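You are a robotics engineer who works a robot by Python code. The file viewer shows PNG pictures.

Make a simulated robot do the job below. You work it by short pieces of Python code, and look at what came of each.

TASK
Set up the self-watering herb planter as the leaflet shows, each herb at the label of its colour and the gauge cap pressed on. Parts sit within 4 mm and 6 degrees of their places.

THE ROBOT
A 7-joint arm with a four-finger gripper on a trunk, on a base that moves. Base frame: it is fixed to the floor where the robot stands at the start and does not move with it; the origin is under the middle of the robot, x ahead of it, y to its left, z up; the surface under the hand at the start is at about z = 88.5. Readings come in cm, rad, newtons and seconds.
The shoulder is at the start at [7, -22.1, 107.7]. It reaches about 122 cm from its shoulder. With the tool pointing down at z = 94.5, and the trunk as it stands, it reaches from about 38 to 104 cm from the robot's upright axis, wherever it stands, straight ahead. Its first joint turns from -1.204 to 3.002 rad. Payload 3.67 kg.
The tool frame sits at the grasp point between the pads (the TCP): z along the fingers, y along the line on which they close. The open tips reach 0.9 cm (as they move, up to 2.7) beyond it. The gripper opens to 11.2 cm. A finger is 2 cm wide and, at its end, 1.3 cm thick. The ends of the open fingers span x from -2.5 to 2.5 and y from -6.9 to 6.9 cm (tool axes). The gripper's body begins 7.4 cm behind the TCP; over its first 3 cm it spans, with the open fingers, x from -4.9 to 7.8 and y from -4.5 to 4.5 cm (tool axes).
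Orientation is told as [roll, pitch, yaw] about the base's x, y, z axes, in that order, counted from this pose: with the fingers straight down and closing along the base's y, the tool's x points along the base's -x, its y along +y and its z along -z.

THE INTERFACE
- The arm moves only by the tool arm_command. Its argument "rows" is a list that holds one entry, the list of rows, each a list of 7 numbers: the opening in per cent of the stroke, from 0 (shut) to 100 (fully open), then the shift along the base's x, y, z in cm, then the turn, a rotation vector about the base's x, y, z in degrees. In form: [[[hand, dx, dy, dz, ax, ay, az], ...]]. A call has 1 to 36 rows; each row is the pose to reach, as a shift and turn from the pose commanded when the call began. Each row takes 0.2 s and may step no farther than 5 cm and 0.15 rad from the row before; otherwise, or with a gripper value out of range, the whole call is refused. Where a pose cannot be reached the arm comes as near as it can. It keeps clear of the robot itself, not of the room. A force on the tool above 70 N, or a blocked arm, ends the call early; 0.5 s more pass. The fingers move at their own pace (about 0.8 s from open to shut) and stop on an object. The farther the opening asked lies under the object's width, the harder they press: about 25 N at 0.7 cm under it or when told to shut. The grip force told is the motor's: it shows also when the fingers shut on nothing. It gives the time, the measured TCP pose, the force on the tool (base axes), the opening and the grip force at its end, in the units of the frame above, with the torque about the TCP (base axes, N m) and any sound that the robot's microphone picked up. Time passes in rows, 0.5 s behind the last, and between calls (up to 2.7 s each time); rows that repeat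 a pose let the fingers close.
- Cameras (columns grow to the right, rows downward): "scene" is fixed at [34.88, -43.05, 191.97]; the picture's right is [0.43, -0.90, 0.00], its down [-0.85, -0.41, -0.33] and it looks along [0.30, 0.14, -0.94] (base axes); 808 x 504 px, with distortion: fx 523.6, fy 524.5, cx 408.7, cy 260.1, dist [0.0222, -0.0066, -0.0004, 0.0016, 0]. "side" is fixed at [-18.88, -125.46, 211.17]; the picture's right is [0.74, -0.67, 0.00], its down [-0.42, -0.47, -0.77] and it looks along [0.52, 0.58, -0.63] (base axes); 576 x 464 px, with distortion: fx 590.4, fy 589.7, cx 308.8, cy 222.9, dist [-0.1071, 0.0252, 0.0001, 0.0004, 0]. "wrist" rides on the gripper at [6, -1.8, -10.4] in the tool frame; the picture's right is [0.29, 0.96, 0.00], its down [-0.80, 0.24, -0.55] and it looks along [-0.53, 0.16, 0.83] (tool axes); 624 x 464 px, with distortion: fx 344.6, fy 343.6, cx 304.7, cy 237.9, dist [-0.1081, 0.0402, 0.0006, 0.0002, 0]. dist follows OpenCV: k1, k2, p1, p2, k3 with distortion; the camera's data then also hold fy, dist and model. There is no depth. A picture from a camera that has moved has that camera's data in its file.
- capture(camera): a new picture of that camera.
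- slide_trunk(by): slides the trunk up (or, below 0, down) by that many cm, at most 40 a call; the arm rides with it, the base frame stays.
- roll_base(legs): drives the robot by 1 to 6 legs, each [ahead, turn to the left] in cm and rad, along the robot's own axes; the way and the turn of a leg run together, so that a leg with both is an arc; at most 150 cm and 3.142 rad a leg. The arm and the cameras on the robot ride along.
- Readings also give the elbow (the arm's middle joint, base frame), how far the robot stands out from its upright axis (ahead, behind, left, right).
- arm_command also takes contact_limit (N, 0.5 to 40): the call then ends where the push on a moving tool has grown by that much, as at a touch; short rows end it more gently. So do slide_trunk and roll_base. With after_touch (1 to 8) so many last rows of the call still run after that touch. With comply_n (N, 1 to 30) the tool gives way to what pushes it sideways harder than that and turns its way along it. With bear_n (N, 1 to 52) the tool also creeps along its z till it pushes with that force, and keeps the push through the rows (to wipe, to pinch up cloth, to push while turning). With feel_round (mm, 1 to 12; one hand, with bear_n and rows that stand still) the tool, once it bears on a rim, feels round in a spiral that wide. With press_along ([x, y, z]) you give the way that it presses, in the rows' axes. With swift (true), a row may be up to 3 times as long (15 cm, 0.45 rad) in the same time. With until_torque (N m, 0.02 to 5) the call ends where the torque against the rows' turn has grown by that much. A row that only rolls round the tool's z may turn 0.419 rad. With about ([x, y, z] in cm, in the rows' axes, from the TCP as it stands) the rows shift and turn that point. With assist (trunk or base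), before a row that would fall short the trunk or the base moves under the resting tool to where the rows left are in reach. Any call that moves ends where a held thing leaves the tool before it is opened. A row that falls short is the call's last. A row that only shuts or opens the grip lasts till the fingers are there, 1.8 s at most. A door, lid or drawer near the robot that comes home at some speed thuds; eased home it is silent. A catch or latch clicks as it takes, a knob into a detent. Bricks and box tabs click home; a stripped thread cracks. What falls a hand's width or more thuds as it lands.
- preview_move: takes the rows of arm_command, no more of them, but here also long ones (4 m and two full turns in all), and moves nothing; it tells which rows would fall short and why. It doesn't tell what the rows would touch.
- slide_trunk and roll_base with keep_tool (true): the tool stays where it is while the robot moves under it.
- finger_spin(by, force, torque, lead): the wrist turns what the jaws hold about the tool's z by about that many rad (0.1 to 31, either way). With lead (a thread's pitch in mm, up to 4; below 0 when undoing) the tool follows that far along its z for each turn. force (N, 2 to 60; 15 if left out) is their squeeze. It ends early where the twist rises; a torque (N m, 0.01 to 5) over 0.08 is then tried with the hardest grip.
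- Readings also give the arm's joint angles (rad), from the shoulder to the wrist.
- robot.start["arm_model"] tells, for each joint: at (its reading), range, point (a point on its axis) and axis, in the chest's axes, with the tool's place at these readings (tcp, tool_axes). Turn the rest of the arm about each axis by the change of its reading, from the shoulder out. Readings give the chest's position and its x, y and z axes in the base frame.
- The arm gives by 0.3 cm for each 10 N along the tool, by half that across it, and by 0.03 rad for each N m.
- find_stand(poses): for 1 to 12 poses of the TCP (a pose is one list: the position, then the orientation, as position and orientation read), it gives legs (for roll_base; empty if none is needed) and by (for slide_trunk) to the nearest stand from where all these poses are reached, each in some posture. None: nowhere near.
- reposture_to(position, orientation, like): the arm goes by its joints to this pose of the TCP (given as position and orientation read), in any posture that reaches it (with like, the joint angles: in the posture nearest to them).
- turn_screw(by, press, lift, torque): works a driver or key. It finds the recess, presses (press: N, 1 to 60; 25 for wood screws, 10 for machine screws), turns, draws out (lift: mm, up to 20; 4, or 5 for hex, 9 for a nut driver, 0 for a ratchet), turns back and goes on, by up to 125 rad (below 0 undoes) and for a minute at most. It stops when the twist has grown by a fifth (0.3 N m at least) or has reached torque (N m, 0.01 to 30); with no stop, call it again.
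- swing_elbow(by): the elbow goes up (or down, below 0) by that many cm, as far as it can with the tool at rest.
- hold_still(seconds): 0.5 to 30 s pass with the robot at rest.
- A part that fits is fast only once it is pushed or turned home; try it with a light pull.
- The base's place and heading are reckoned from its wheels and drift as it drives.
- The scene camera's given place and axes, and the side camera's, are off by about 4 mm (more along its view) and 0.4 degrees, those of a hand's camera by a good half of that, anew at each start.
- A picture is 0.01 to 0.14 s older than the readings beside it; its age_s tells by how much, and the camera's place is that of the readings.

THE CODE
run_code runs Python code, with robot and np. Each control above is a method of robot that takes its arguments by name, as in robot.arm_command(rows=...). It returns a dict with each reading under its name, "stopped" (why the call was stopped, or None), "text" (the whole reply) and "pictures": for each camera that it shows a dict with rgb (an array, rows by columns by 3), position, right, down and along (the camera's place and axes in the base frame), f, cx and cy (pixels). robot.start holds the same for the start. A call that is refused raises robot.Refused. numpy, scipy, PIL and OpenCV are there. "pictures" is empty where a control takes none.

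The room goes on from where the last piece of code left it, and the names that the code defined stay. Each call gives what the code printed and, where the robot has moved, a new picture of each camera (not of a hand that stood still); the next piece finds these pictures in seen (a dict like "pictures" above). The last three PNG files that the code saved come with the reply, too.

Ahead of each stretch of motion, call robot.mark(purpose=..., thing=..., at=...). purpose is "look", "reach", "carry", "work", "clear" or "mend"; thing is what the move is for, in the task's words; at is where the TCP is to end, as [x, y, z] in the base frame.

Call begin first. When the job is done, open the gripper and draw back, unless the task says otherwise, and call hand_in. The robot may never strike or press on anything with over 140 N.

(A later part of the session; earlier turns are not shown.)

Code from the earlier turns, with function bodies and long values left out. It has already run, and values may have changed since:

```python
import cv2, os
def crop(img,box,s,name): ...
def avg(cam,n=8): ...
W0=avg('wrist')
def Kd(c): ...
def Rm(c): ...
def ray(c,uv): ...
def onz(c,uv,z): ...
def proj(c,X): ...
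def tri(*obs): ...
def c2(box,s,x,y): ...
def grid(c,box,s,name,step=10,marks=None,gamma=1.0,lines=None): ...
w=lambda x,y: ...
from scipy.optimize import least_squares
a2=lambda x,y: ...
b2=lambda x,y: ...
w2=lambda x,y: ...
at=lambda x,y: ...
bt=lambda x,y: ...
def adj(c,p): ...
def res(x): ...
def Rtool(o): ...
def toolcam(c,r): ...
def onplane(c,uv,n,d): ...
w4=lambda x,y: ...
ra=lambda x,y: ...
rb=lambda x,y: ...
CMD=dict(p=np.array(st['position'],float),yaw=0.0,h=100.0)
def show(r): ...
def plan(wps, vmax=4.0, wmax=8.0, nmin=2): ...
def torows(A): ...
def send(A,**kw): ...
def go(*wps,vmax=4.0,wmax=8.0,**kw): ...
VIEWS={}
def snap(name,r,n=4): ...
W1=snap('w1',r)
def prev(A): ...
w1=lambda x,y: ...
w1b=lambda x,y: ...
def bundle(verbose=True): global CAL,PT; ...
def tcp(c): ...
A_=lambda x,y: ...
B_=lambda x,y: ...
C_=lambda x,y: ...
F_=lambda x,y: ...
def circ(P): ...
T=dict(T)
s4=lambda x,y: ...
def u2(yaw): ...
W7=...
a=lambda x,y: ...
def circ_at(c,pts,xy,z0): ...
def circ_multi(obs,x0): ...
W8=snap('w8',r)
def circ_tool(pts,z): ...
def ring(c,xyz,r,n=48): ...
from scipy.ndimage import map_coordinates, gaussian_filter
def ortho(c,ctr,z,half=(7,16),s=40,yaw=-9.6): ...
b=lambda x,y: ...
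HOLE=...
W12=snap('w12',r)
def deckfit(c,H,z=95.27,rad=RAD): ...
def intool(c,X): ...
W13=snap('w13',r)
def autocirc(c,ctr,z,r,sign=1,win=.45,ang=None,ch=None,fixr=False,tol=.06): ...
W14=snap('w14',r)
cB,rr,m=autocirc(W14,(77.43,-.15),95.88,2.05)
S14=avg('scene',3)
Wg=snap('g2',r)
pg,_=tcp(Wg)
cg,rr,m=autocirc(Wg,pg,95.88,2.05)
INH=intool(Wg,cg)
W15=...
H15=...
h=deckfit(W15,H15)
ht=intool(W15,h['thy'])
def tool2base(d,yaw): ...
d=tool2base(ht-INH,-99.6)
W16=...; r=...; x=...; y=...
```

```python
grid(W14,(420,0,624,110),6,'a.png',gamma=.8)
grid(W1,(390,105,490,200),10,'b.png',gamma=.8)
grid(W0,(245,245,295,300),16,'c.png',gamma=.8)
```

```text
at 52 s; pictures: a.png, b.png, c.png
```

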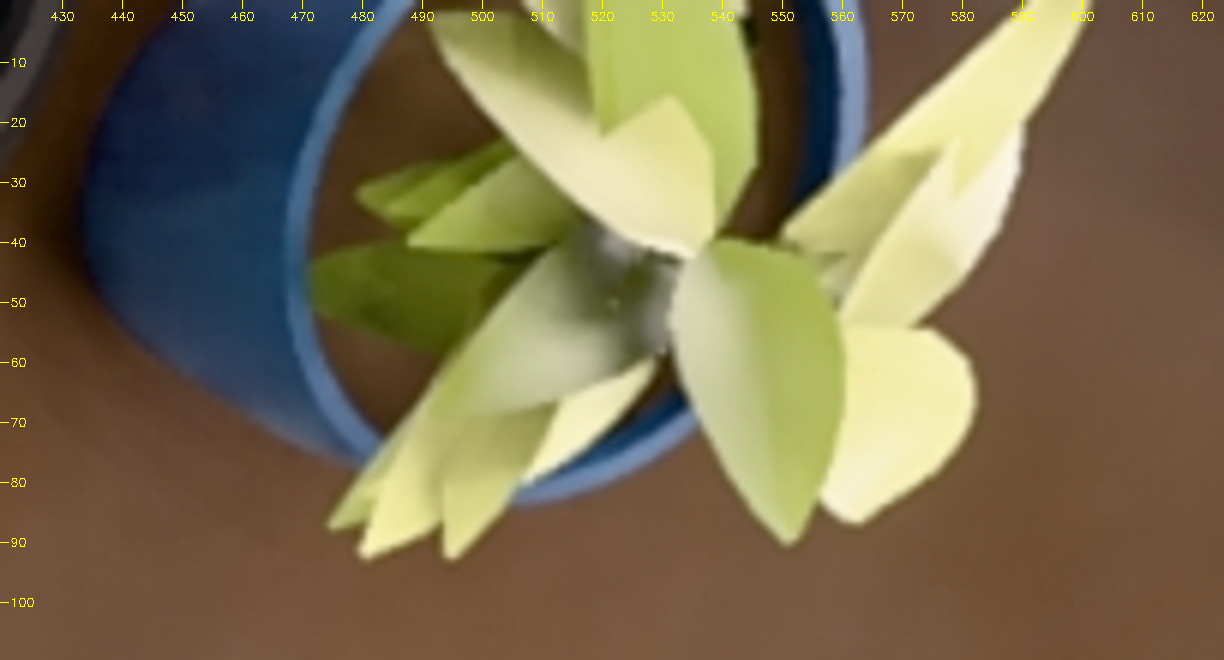

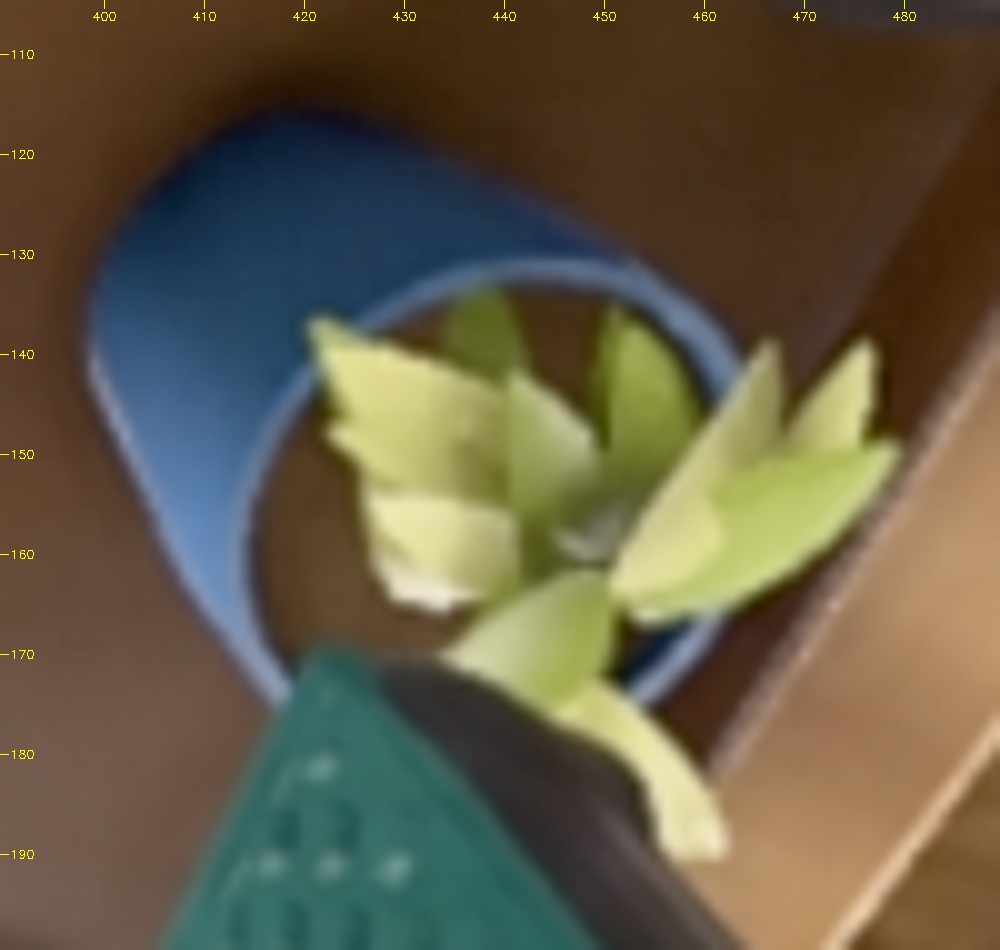

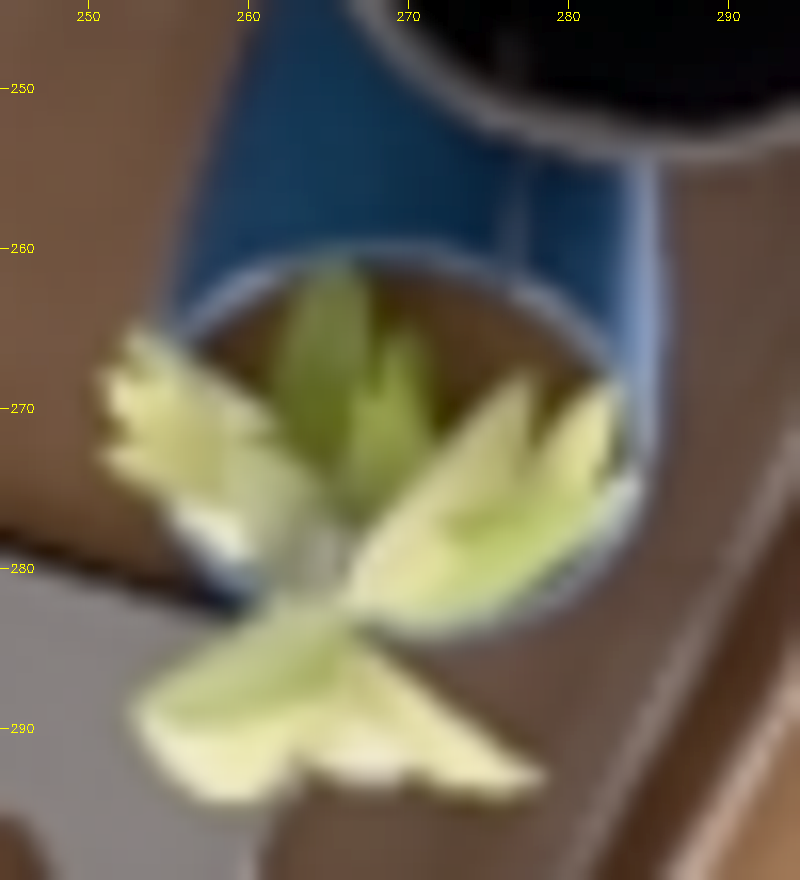

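```python
a=lambda x,y:c2((420,0),6,x,y); b_=lambda x,y:c2((390,105),10,x,y); c_=lambda x,y:c2((245,245),16,x,y)
bl14=[a(*p) for p in[(385,2),(318,105),(286,240),(300,360),(365,460),(525,503),(620,478),(868,100),(860,5)]]
bl1=[b_(*p) for p in[(540,256),(400,300),(270,440),(236,570),(270,700),(660,280),(738,360),(720,645),(660,700)]]
print(circ_multi([(W14,bl14),(W1,bl1)],[85,7,94.4,2]))
print('leaf',tri((W14,a(330,528)),(W1,b_(312,320))),tri((W14,a(432,15)),(W1,b_(772,340)),(W0,c_(530,375))),tri((W14,a(358,192)),(W1,b_(617,305))), tri((W14,a(790,545)),(W1,b_(440,660)),(W0,c_(130,712))))
```

```text
(array([85.06,  7.12, 93.97,  2.03]), np.float64(0.083))
leaf (array([83.78,  4.76, 94.81]), [0.12, 0.12]) (array([82.93,  7.66, 95.57]), [0.21, 0.18, 0.14]) (array([83.15,  6.85, 94.7 ]), [0.12, 0.12]) (array([85.05,  5.32, 97.85]), [0.24, 0.25, 0.11])
at 52 s; pictures: none, as the robot has not moved
```

```python
CMD['p']=np.array([x,y,98.12]); CMD['yaw']=-99.6
robot.mark(purpose='clear',thing='second wick cup',at=[x,y,102])
r=send([[x,y,98.12,-99.6,45],[x,y,98.9,-99.6,45],[x,y,100.3,-99.6,45],[x,y+.1,102.3,-99.6,46]])
robot.mark(purpose='reach',thing='third wick cup',at=[78.2,7.2,97.6])
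r=go((64.8,-40,105.5,-99.3,48),(71.5,-14,106,-98,49),(77.6,5.4,104.3,-97,48),(78.25,7.2,100.1,-97,47),vmax=4.4)
W17=snap('w17',r); print(tcp(W17))
cA,rr,m=autocirc(W17,(78.15,7.25),95.88,2.05); ht=intool(W17,cA); print(ht)
grid(W17,(150,0,550,330),3,'a.png',gamma=.6,marks=m)
```

```text
pos [62.52, -48.87, 102.52] ori [ -0.06   0.23 -99.47] F [0.8, 0.3, -0.3] T [0.02, 0.01, 0.01] w 5.1 gf 0.1 q [2.833, 0.316, -0.307, 1.904, -0.251, -0.859, 1.506] stop None | cmd [ 62.82 -48.92 102.3 ] -99.6
  > joints allow a turn about the tool's z of: [2.269, -5.236]
pos [78.06, 7.36, 100.31] ori [ -0.06   0.   -97.06] F [-0.5, 0.0, 0.0] T [0.05, 0.0, -0.01] w 5.34 gf 0.0 q [2.508, -0.225, 0.33, 1.494, -0.024, -0.981, 2.107] stop None | cmd [ 78.25   7.2  100.1 ] -97.0
  > joints allow a turn about the tool's z of: [0.0, -5.76]
w17 cam in tool [  5.99  -1.63 -10.32]
(array([ 78.22,   7.34, 100.22]), array([ -0.11,   0.1 , -97.08]))
circle [78.24  7.46] r 2.07 inl 72 / 72 sd 0.009
[0.11 0.02 4.34]
at 58 s; pictures: scene, wrist, side, a.png
```

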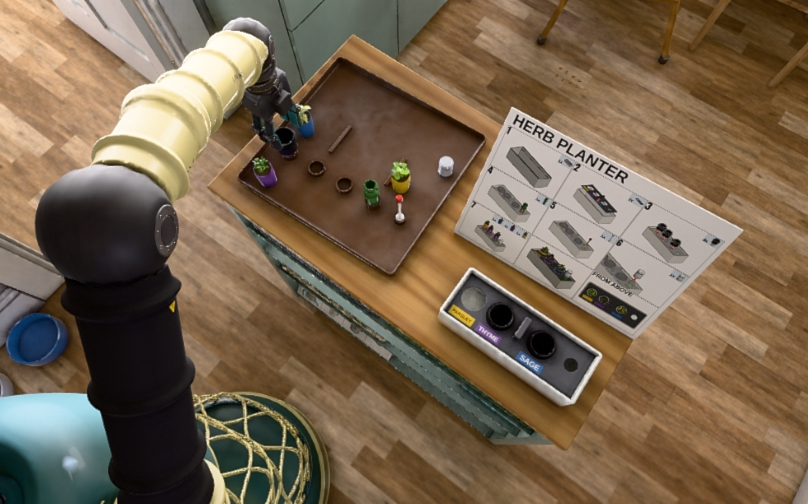

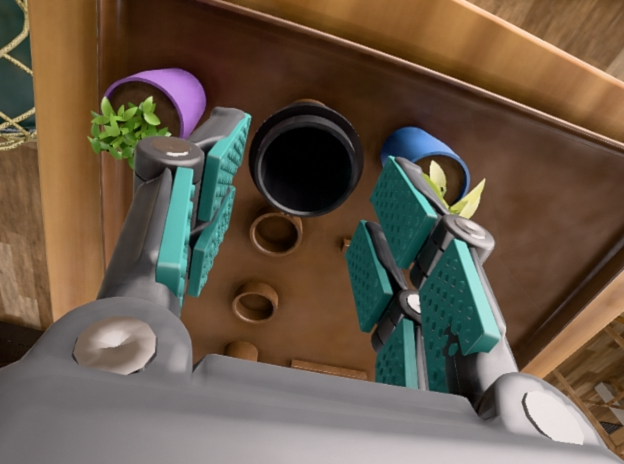

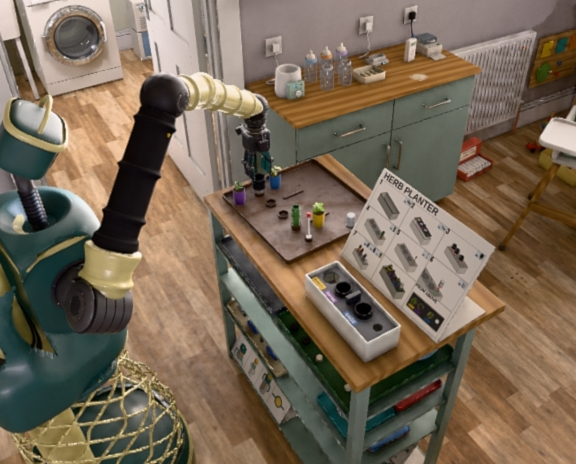

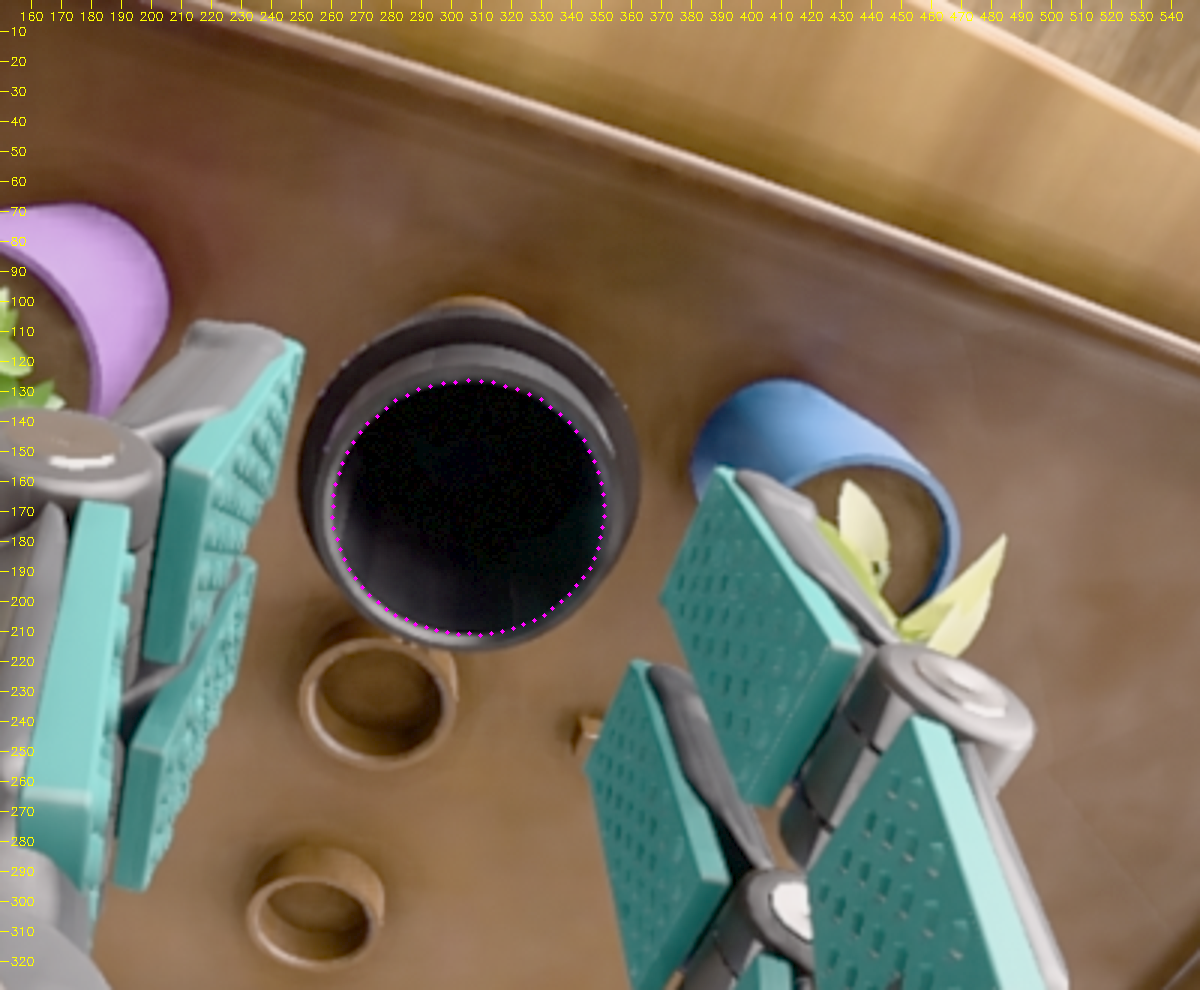

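```python
CMD['p'][2]+=.25
x,y=CMD['p'][0]+.02,CMD['p'][1]+.0
r=send([[x,y,99.5,-97,44],[x,y,98.6,-97,44],[x,y,98.0,-97,44],[x,y,97.66,-97,44],[x,y,97.66,-97,34]])
Wg=snap('g3',r); print(tcp(Wg))
pg,_=tcp(Wg); cg,rr,m=autocirc(Wg,pg,pg[2]-1.62,2.05); INH=intool(Wg,cg); print('in hand',INH)
if 4.3<r['gripper_width']<4.65 and abs(INH[0])<.3:
    robot.mark(purpose='carry',thing='third wick cup',at=[63.8,-43.1,98.1])
    X,Y=63.85,-43.2
    r=go((x,y,101,-97,34),(77.2,4,106.3,-97,34),(69.5,-16,109.3,-98,34),(64.6,-38,107.8,-99.6,34),(X,Y,104.6,-99.6,34),(X,Y,102.9,-99.6,34),vmax=3.8)
    W18=snap('w18',r); print(tcp(W18))
    grid(W18,(180,0,460,380),4,'a.png',gamma=.8,lines=[ring(W18,HOLE[k],2.41 if k!='g' else 1.3) for k in HOLE])
```

```text
pos [78.16, 7.29, 97.59] ori [ -0.17   0.11 -97.06] F [0.1, -0.2, 2.9] T [-0.02, 0.07, 0.0] w 4.51 gf 21.6 q [2.48, -0.234, 0.319, 1.508, -0.021, -0.941, 2.101] stop None | cmd [78.27  7.2  97.66] -97.0
  > joints allow a turn about the tool's z of: [0.0, -5.76]
g3 cam in tool [  6.04  -1.72 -10.22]
(array([78.22,  7.3 , 97.42]), array([ -0.24,   0.  , -97.13]))
circle [78.16  7.49] r 2.081 inl 72 / 72 sd 0.015
in hand [ 0.18 -0.08  1.62]
pos [63.78, -43.21, 102.69] ori [  0.     0.11 -99.52] F [-0.3, 0.6, -0.8] T [-0.03, 0.0, 0.0] w 4.51 gf 21.0 q [2.841, 0.354, -0.168, 1.932, -0.367, -0.874, 1.7] stop None | cmd [ 63.85 -43.2  102.9 ] -99.6
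  > joints allow a turn about the tool's z of: [2.094, -5.236]
w18 cam in tool [  5.88  -1.81 -10.21]
(array([ 63.78, -43.3 , 102.49]), array([  0.01,   0.21, -99.27]))
at 64 s; pictures: scene, wrist, side, a.png
```

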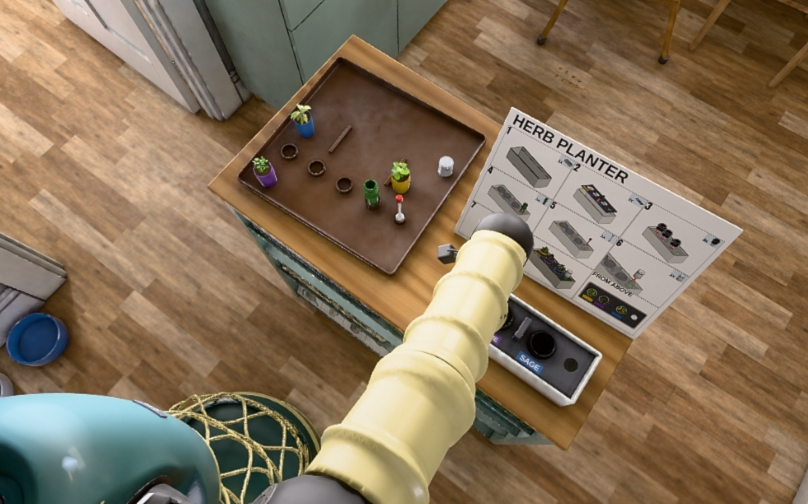

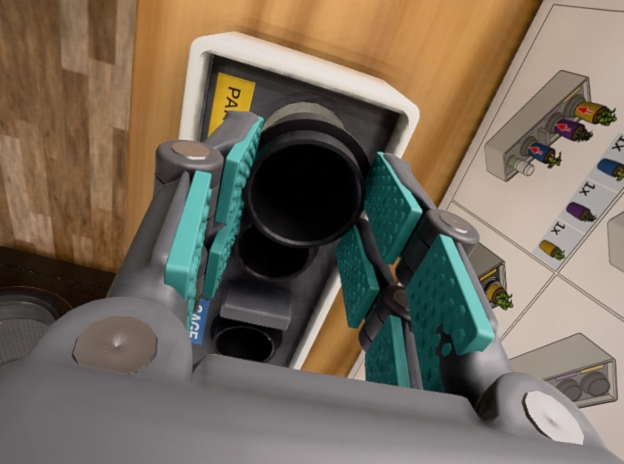

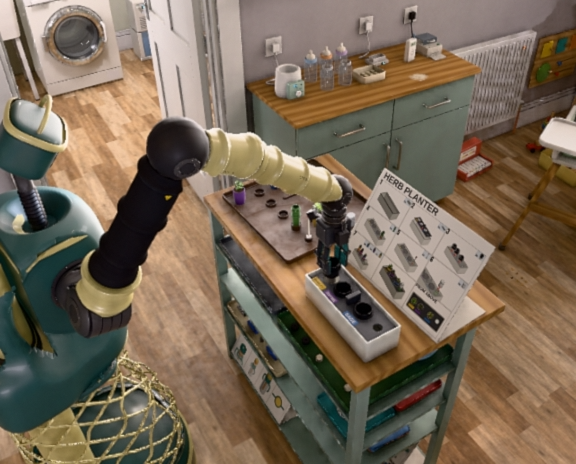

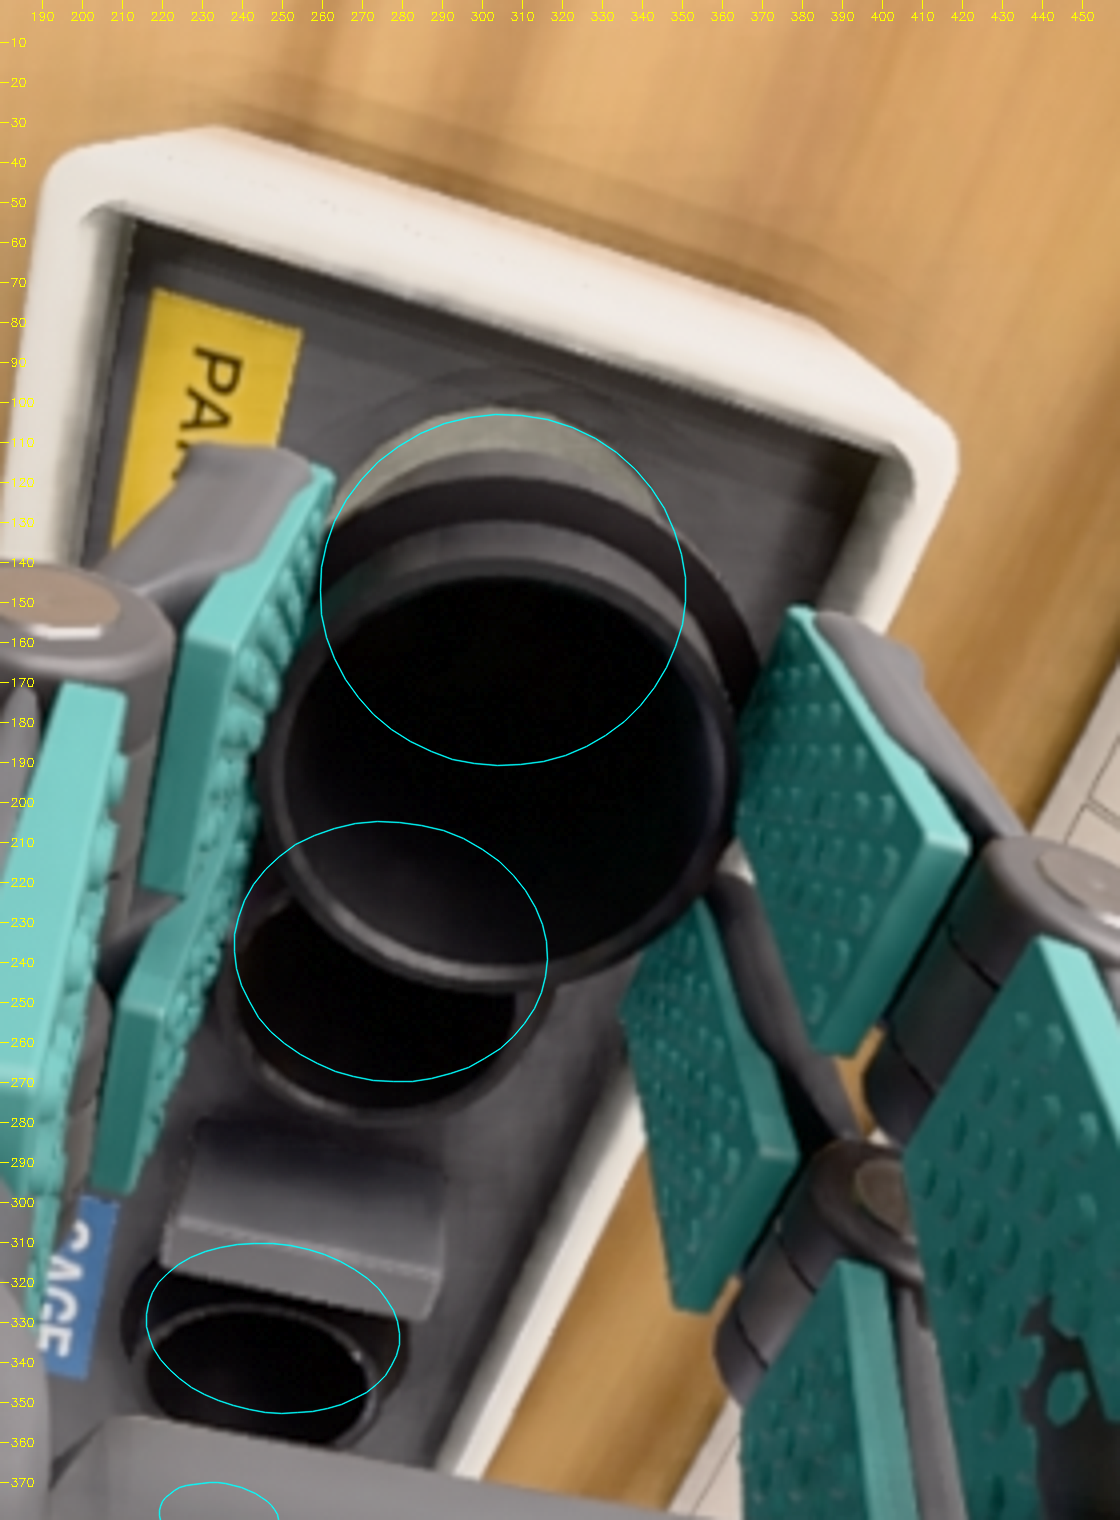

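```python
x,y=CMD['p'][:2]+[-.08,.02]
A=[[x,y,z,-99.6,34] for z in (102.4,101.9,101.4,100.9,100.4,99.9,99.4,98.9,98.5,98.2,97.95,97.7,97.5)]
r=send(A,contact_limit=3.5)
W19=snap('w19',r); print(tcp(W19))
grid(W19,(180,0,460,380),3,'a.png',gamma=.7)
# tube shape from the earlier pictures
grid(W7,(240,170,320,290),10,'b.png',gamma=1.3)
grid(W8,(228,205,312,345),9,'c.png',gamma=1.3)
```

```text
pos [63.79, -43.3, 100.69] ori [  0.     0.11 -99.52] F [-0.2, -0.8, 0.3] T [0.0, 0.02, 0.01] w 4.51 gf 22.0 q [2.817, 0.351, -0.175, 1.946, -0.365, -0.834, 1.698] stop stopped in row 6: the force on the tool changed by as much as was asked; the commanded pose now lies on the row's line, as far along as the tool got | cmd [ 63.79 -43.3  100.69] -99.522769014224
  > joints allow a turn about the tool's z of: [2.094, -5.411]
  > stopped in row 6: the force on the tool changed by as much as was asked; the commanded pose now lies on the row's line, as far along as the tool got
w19 cam in tool [  6.05  -1.8  -10.2 ]
(array([ 63.81, -43.24, 100.48]), array([ -0.03,   0.19, -99.33]))
at 66 s; pictures: scene, wrist, side, a.png, b.png, c.png
```

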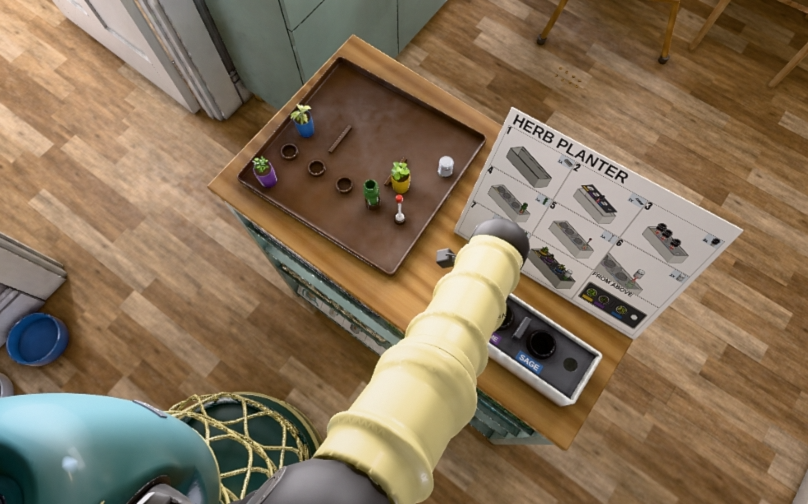

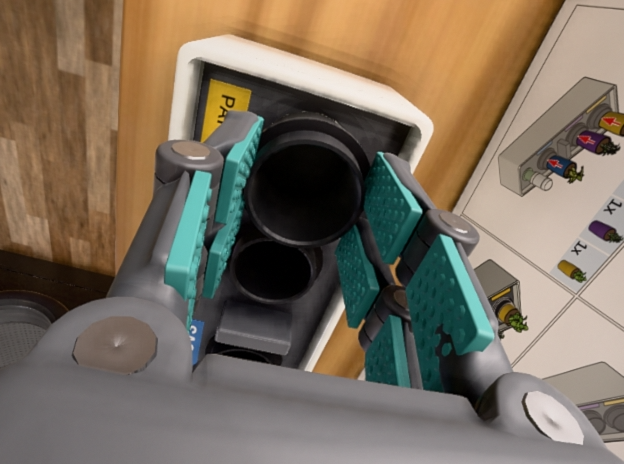

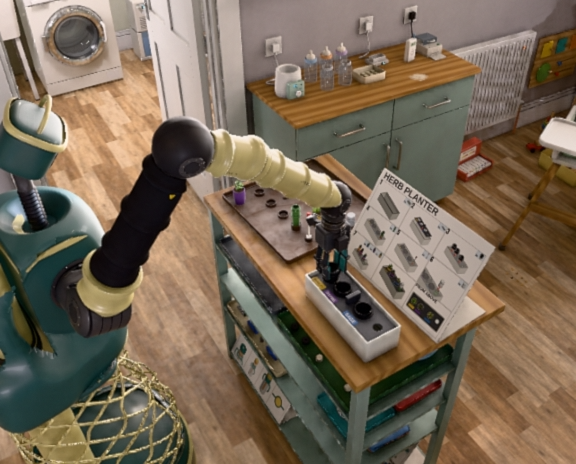

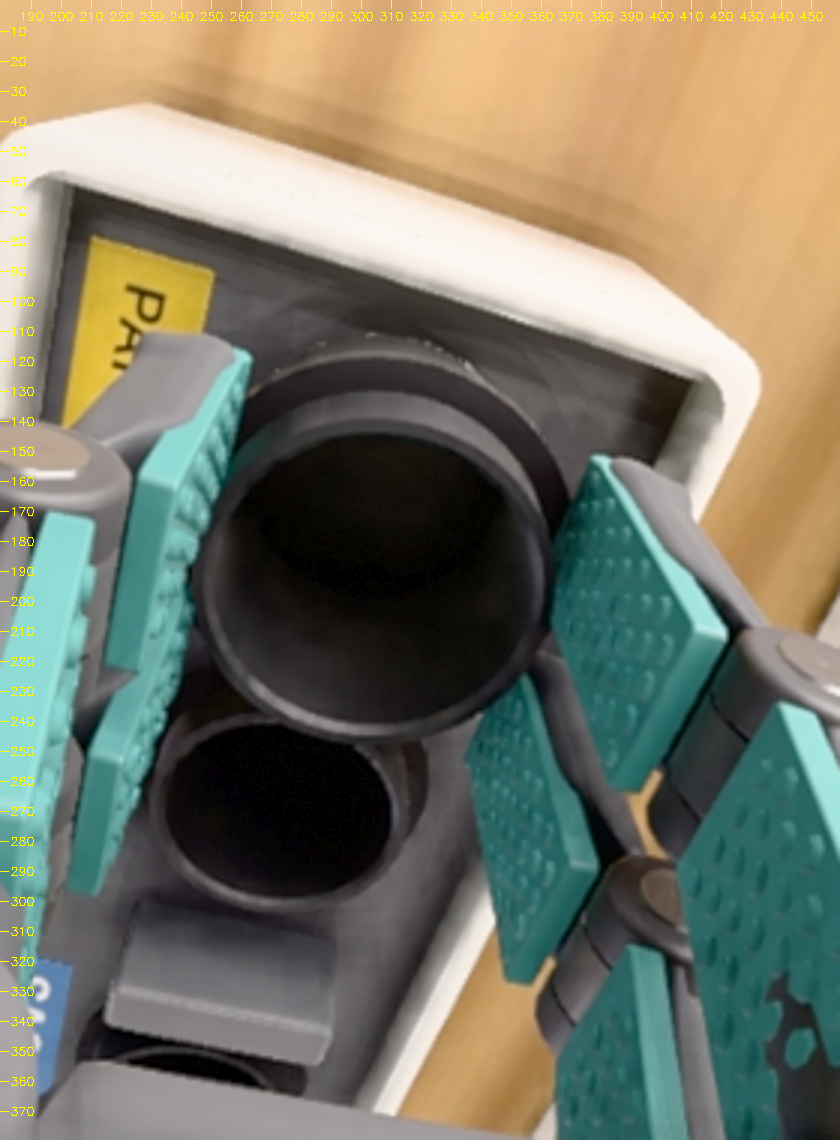

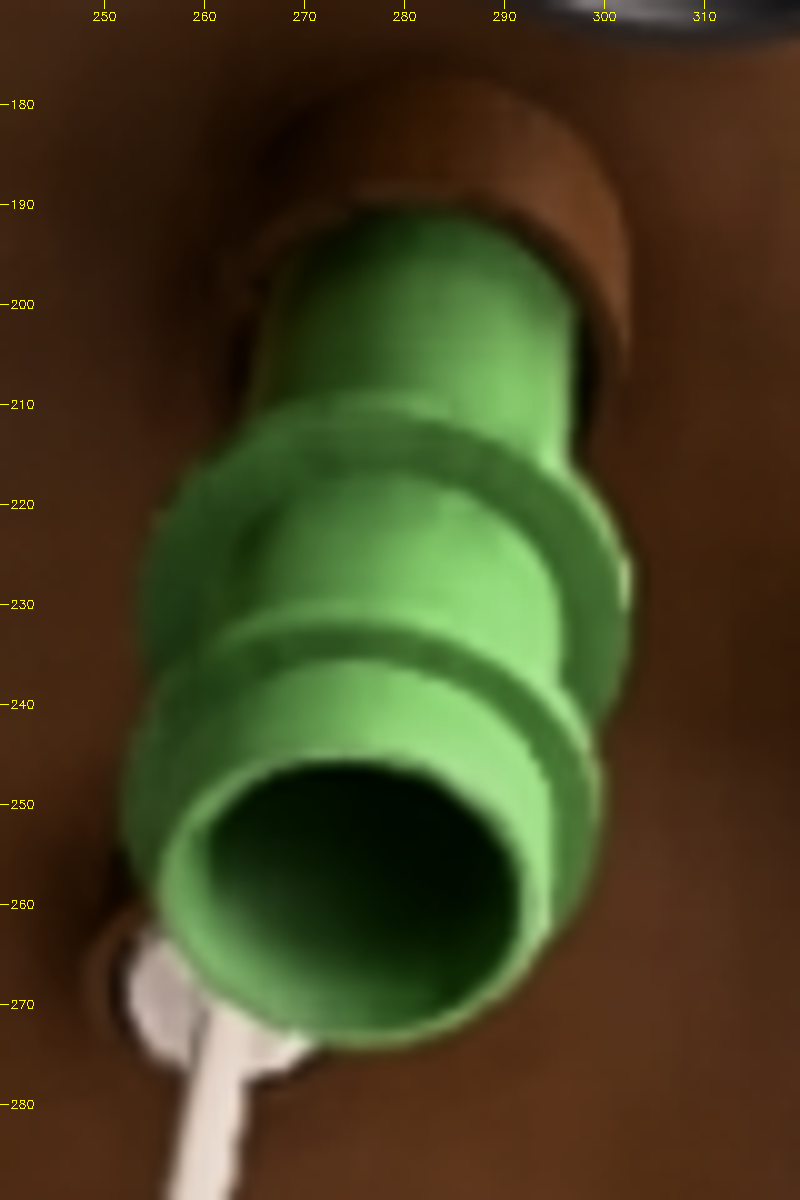

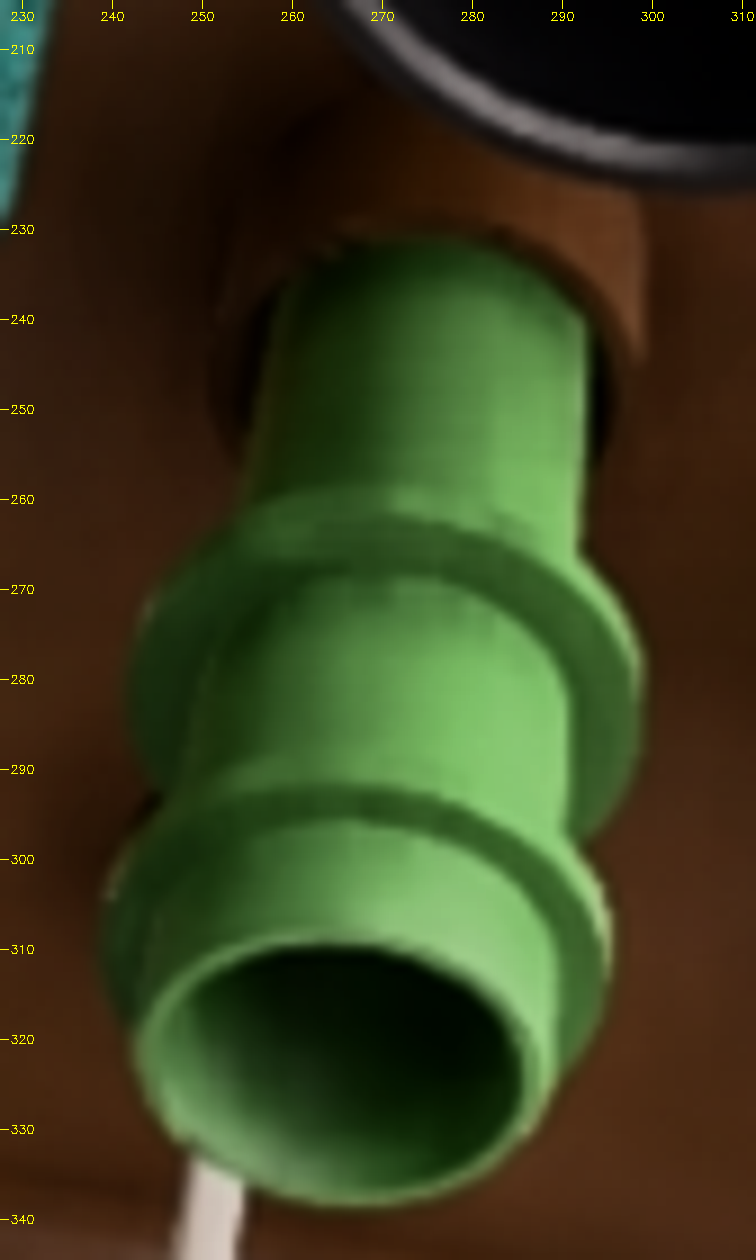

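```python
b3=lambda x,y:c2((180,0),3,x,y)
def lab(c,p1,p2):
    X=onz(c,[p1,p2],95.27); return np.array([intool(c,x) for x in X]).round(2).tolist()
print('13',lab(W13,b(50,372),b(243,427))); print('16',lab(W16,b3(38,276),b3(183,315))); print('19',lab(W19,b3(92,236),b3(213,270)))
print('12',lab(W12,b(152,305),b(297,346)));print('15',lab(W15,b(155,289),b(302,331)));print('18',lab(W18,b(155,288),b(303,330)))
for n in('w13','w16','w19','w18'):
    c=VIEWS[n]; pg,_=tcp(c); cg,rr,m=autocirc(c,pg,pg[2]-1.62,2.05); print(n,intool(c,cg))
grid(W19,(250,95,380,190),10,'a.png',gamma=.55)
```

```text
13 [[2.59, -5.06, 2.67], [2.58, -3.26, 2.67]]
16 [[2.62, -5.07, 2.71], [2.64, -3.26, 2.71]]
19 [[2.73, -5.02, 5.22], [2.74, -3.25, 5.22]]
12 [[2.46, -5.16, 7.48], [2.47, -3.35, 7.48]]
15 [[2.68, -5.12, 7.32], [2.69, -3.31, 7.32]]
18 [[2.71, -5.11, 7.23], [2.72, -3.3, 7.23]]
circle [ 61.1  -57.92] r 2.09 inl 70 / 72 sd 0.017
w13 [ 0.02 -0.07  1.62]
circle [ 62.92 -49.06] r 2.088 inl 72 / 72 sd 0.019
w16 [ 0.09 -0.08  1.62]
circle [ 63.76 -43.04] r 2.088 inl 64 / 72 sd 0.019
w19 [ 0.18 -0.08  1.62]
circle [ 63.73 -43.1 ] r 2.089 inl 72 / 72 sd 0.017
w18 [ 0.19 -0.08  1.62]
at 66 s; pictures: a.png
```

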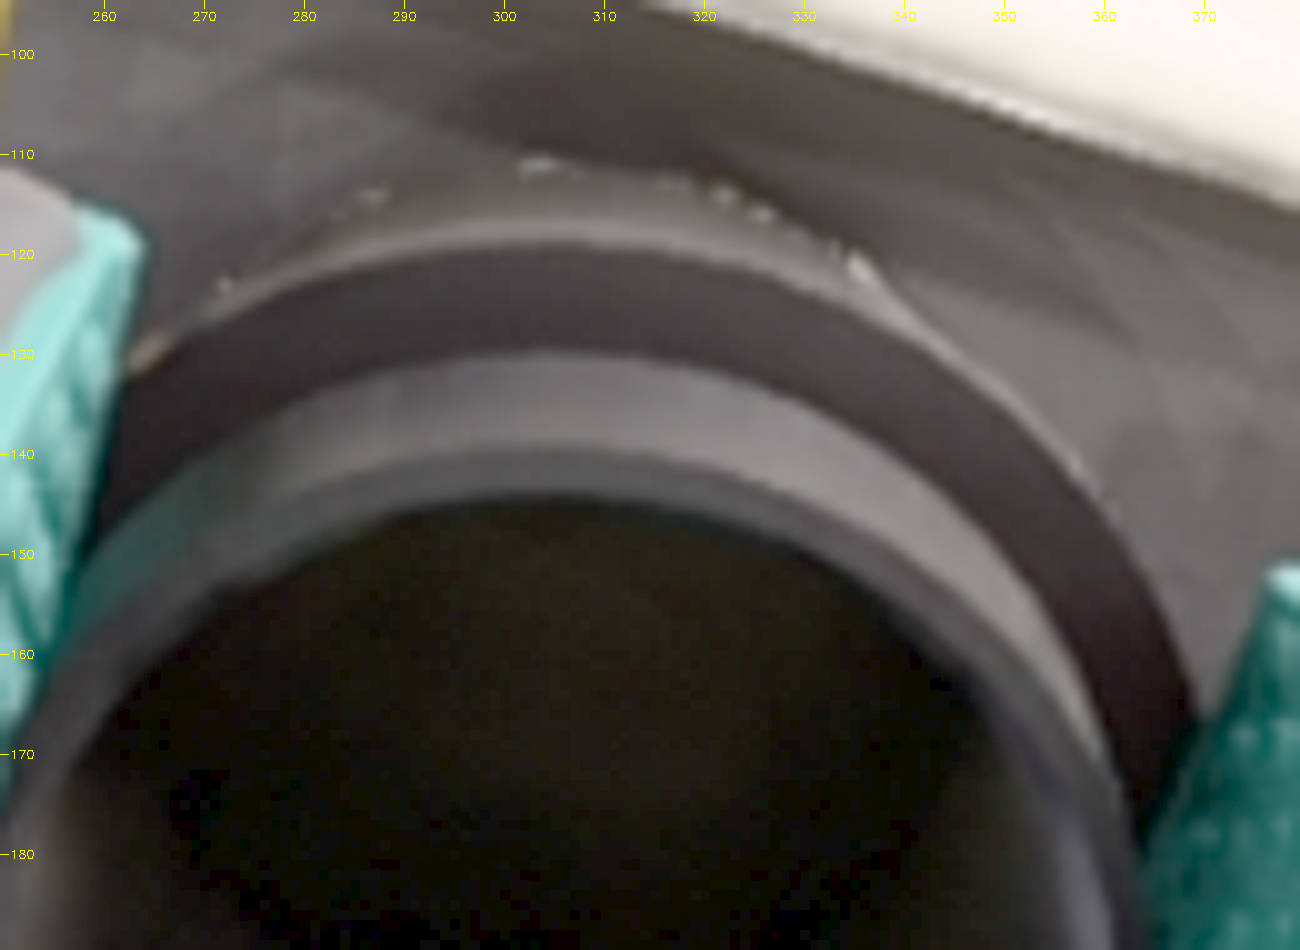

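```python
hp=[b(*p) for p in[(330,510),(385,440),(490,405),(580,425),(640,480),(662,520)]]
P18=np.array([onplane(T,p,(0,0,1),7.25) for p in hp]); print('hole',circ(P18))
def fixed_r(P,r):
    s=least_squares(lambda p:np.linalg.norm(P[:,:2]-p,axis=1)-r,[0,0]); return s.x.round(3),s.fun.round(2)
print(fixed_r(P18,2.40))
e=lambda x,y:c2((250,95),10,x,y)
P19=np.array([onplane(T,p,(0,0,1),5.24) for p in [e(225,285),e(375,195),e(540,163),e(675,180),e(765,213),e(858,265)]]); print('edge19',circ(P19),fixed_r(P19,2.3))
grid(W18,(250,90,380,150),10,'a.png',gamma=.7); grid(W15,(250,90,380,150),10,'b.png',gamma=.7); grid(W12,(250,90,380,150),10,'c.png',gamma=.7)
```

```text
hole (array([ 0.29, -0.18]), np.float64(2.333), 0.007)
(array([ 0.2 , -0.16]), array([-0.03,  0.  ,  0.01,  0.02, -0.02, -0.02]))
edge19 (array([ 0.3 , -0.09]), np.float64(2.31), 0.006) (array([ 0.31, -0.1 ]), array([-0.  ,  0.  ,  0.  , -0.  , -0.01,  0.01]))
at 66 s; pictures: a.png, b.png, c.png
```

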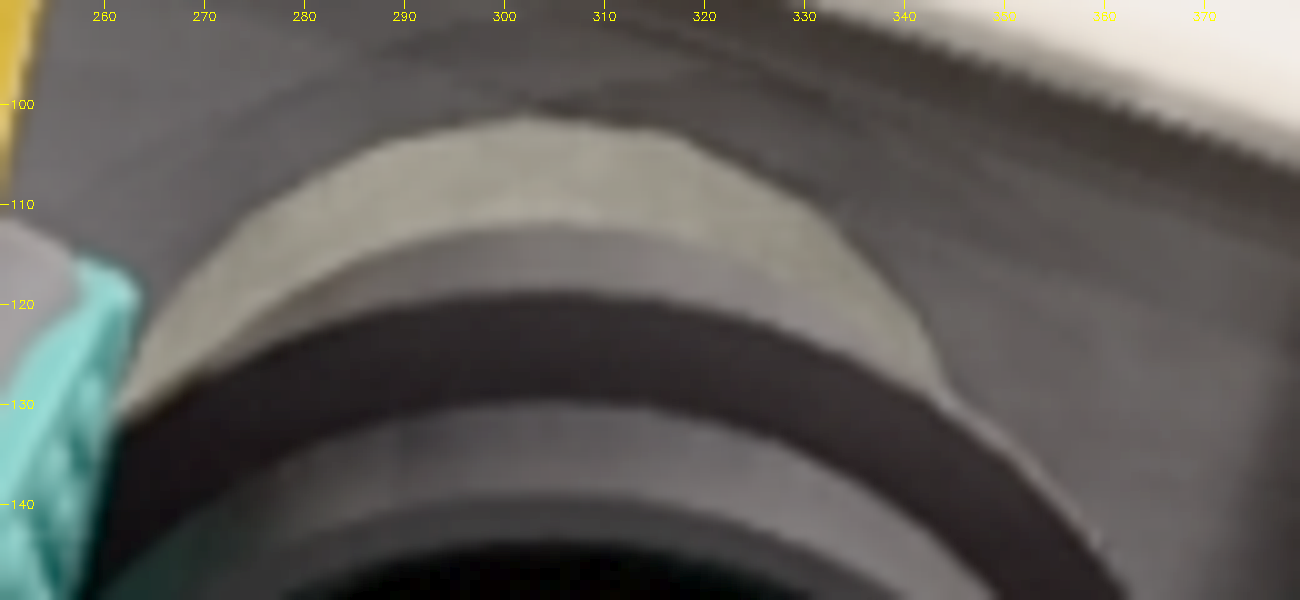

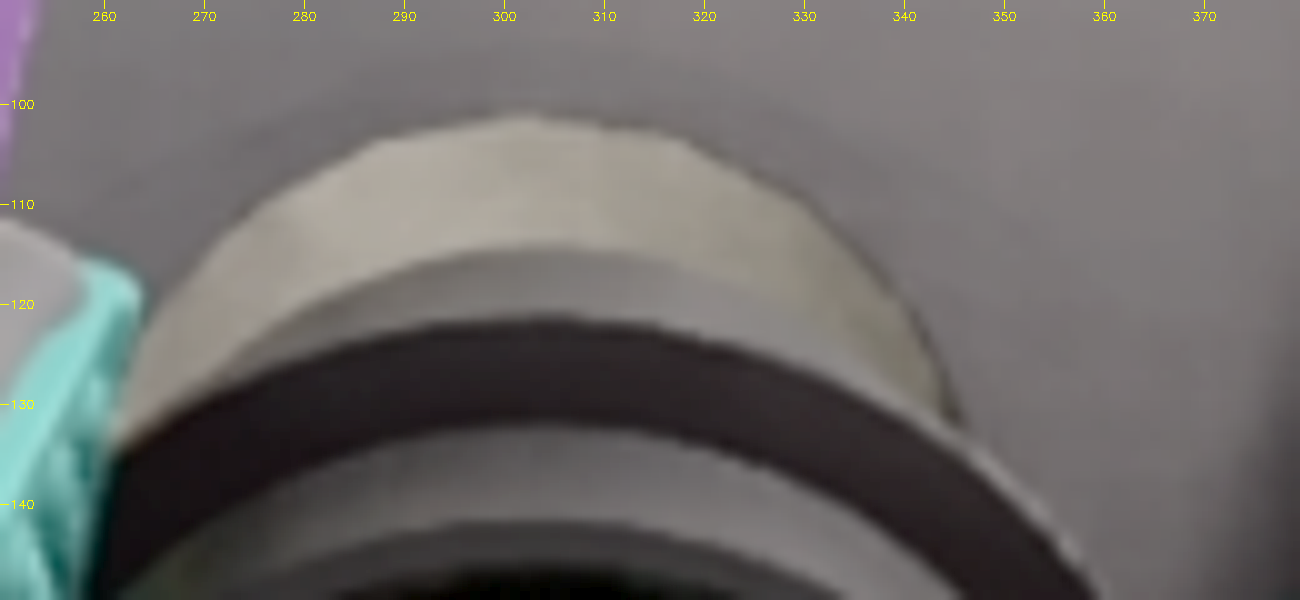

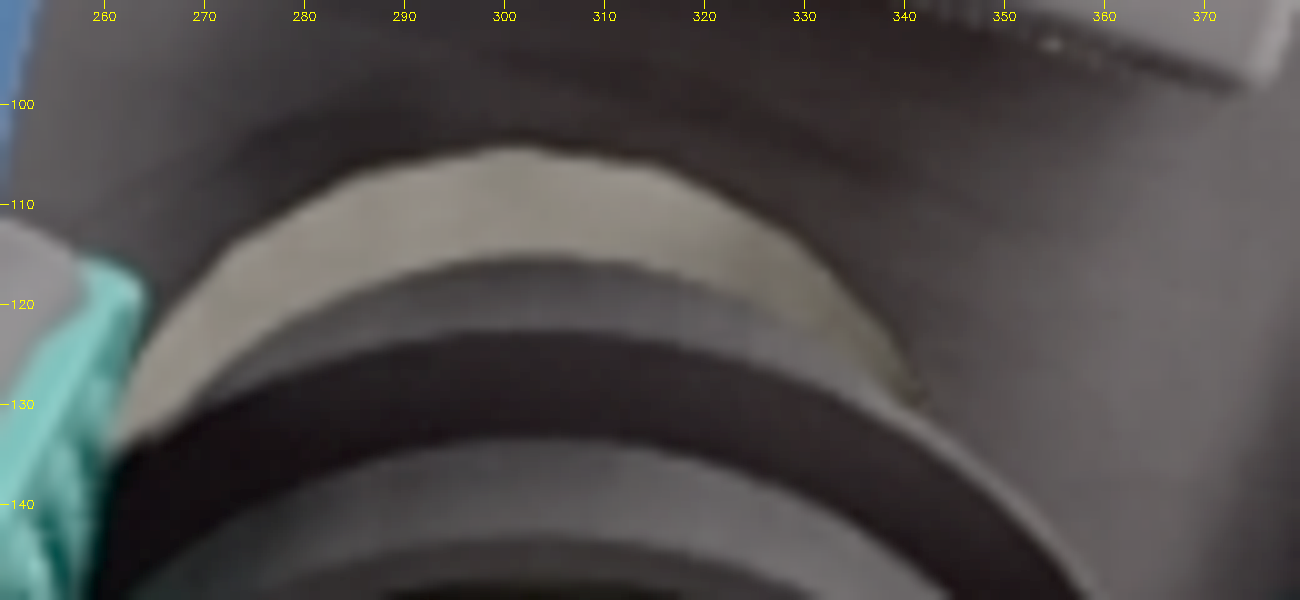

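```python
CMD['p']=np.array([x,y,100.75]); CMD['yaw']=-99.6
x,y=x-.01,y-.06
A=[[x,y,z,-99.6,34] for z in (100.7,100.45,100.2,99.9,99.4,98.9,98.5,98.2,97.95,97.7,97.5)]
r=send(A,contact_limit=6)
W20=snap('w20',r); print(tcp(W20))
grid(W20,(180,0,460,380),3,'a.png',gamma=.7)
```

```text
pos [63.64, -43.35, 98.07] ori [  0.     0.11 -99.52] F [0.2, -0.5, 2.7] T [0.08, 0.01, -0.04] w 4.51 gf 21.3 q [2.782, 0.353, -0.183, 1.962, -0.363, -0.784, 1.693] stop stopped in row 11: the force on the tool changed by as much as was asked; the commanded pose now lies on the row's line, as far along as the tool got | cmd [ 63.64 -43.35  98.07] -99.522769014224
  > joints allow a turn about the tool's z of: [2.094, -5.411]
  > stopped in row 11: the force on the tool changed by as much as was asked; the commanded pose now lies on the row's line, as far along as the tool got
w20 cam in tool [  6.04  -1.75 -10.24]
(array([ 63.71, -43.28,  97.89]), array([  0.  ,   0.27, -99.42]))
at 69 s; pictures: scene, wrist, side, a.png
```

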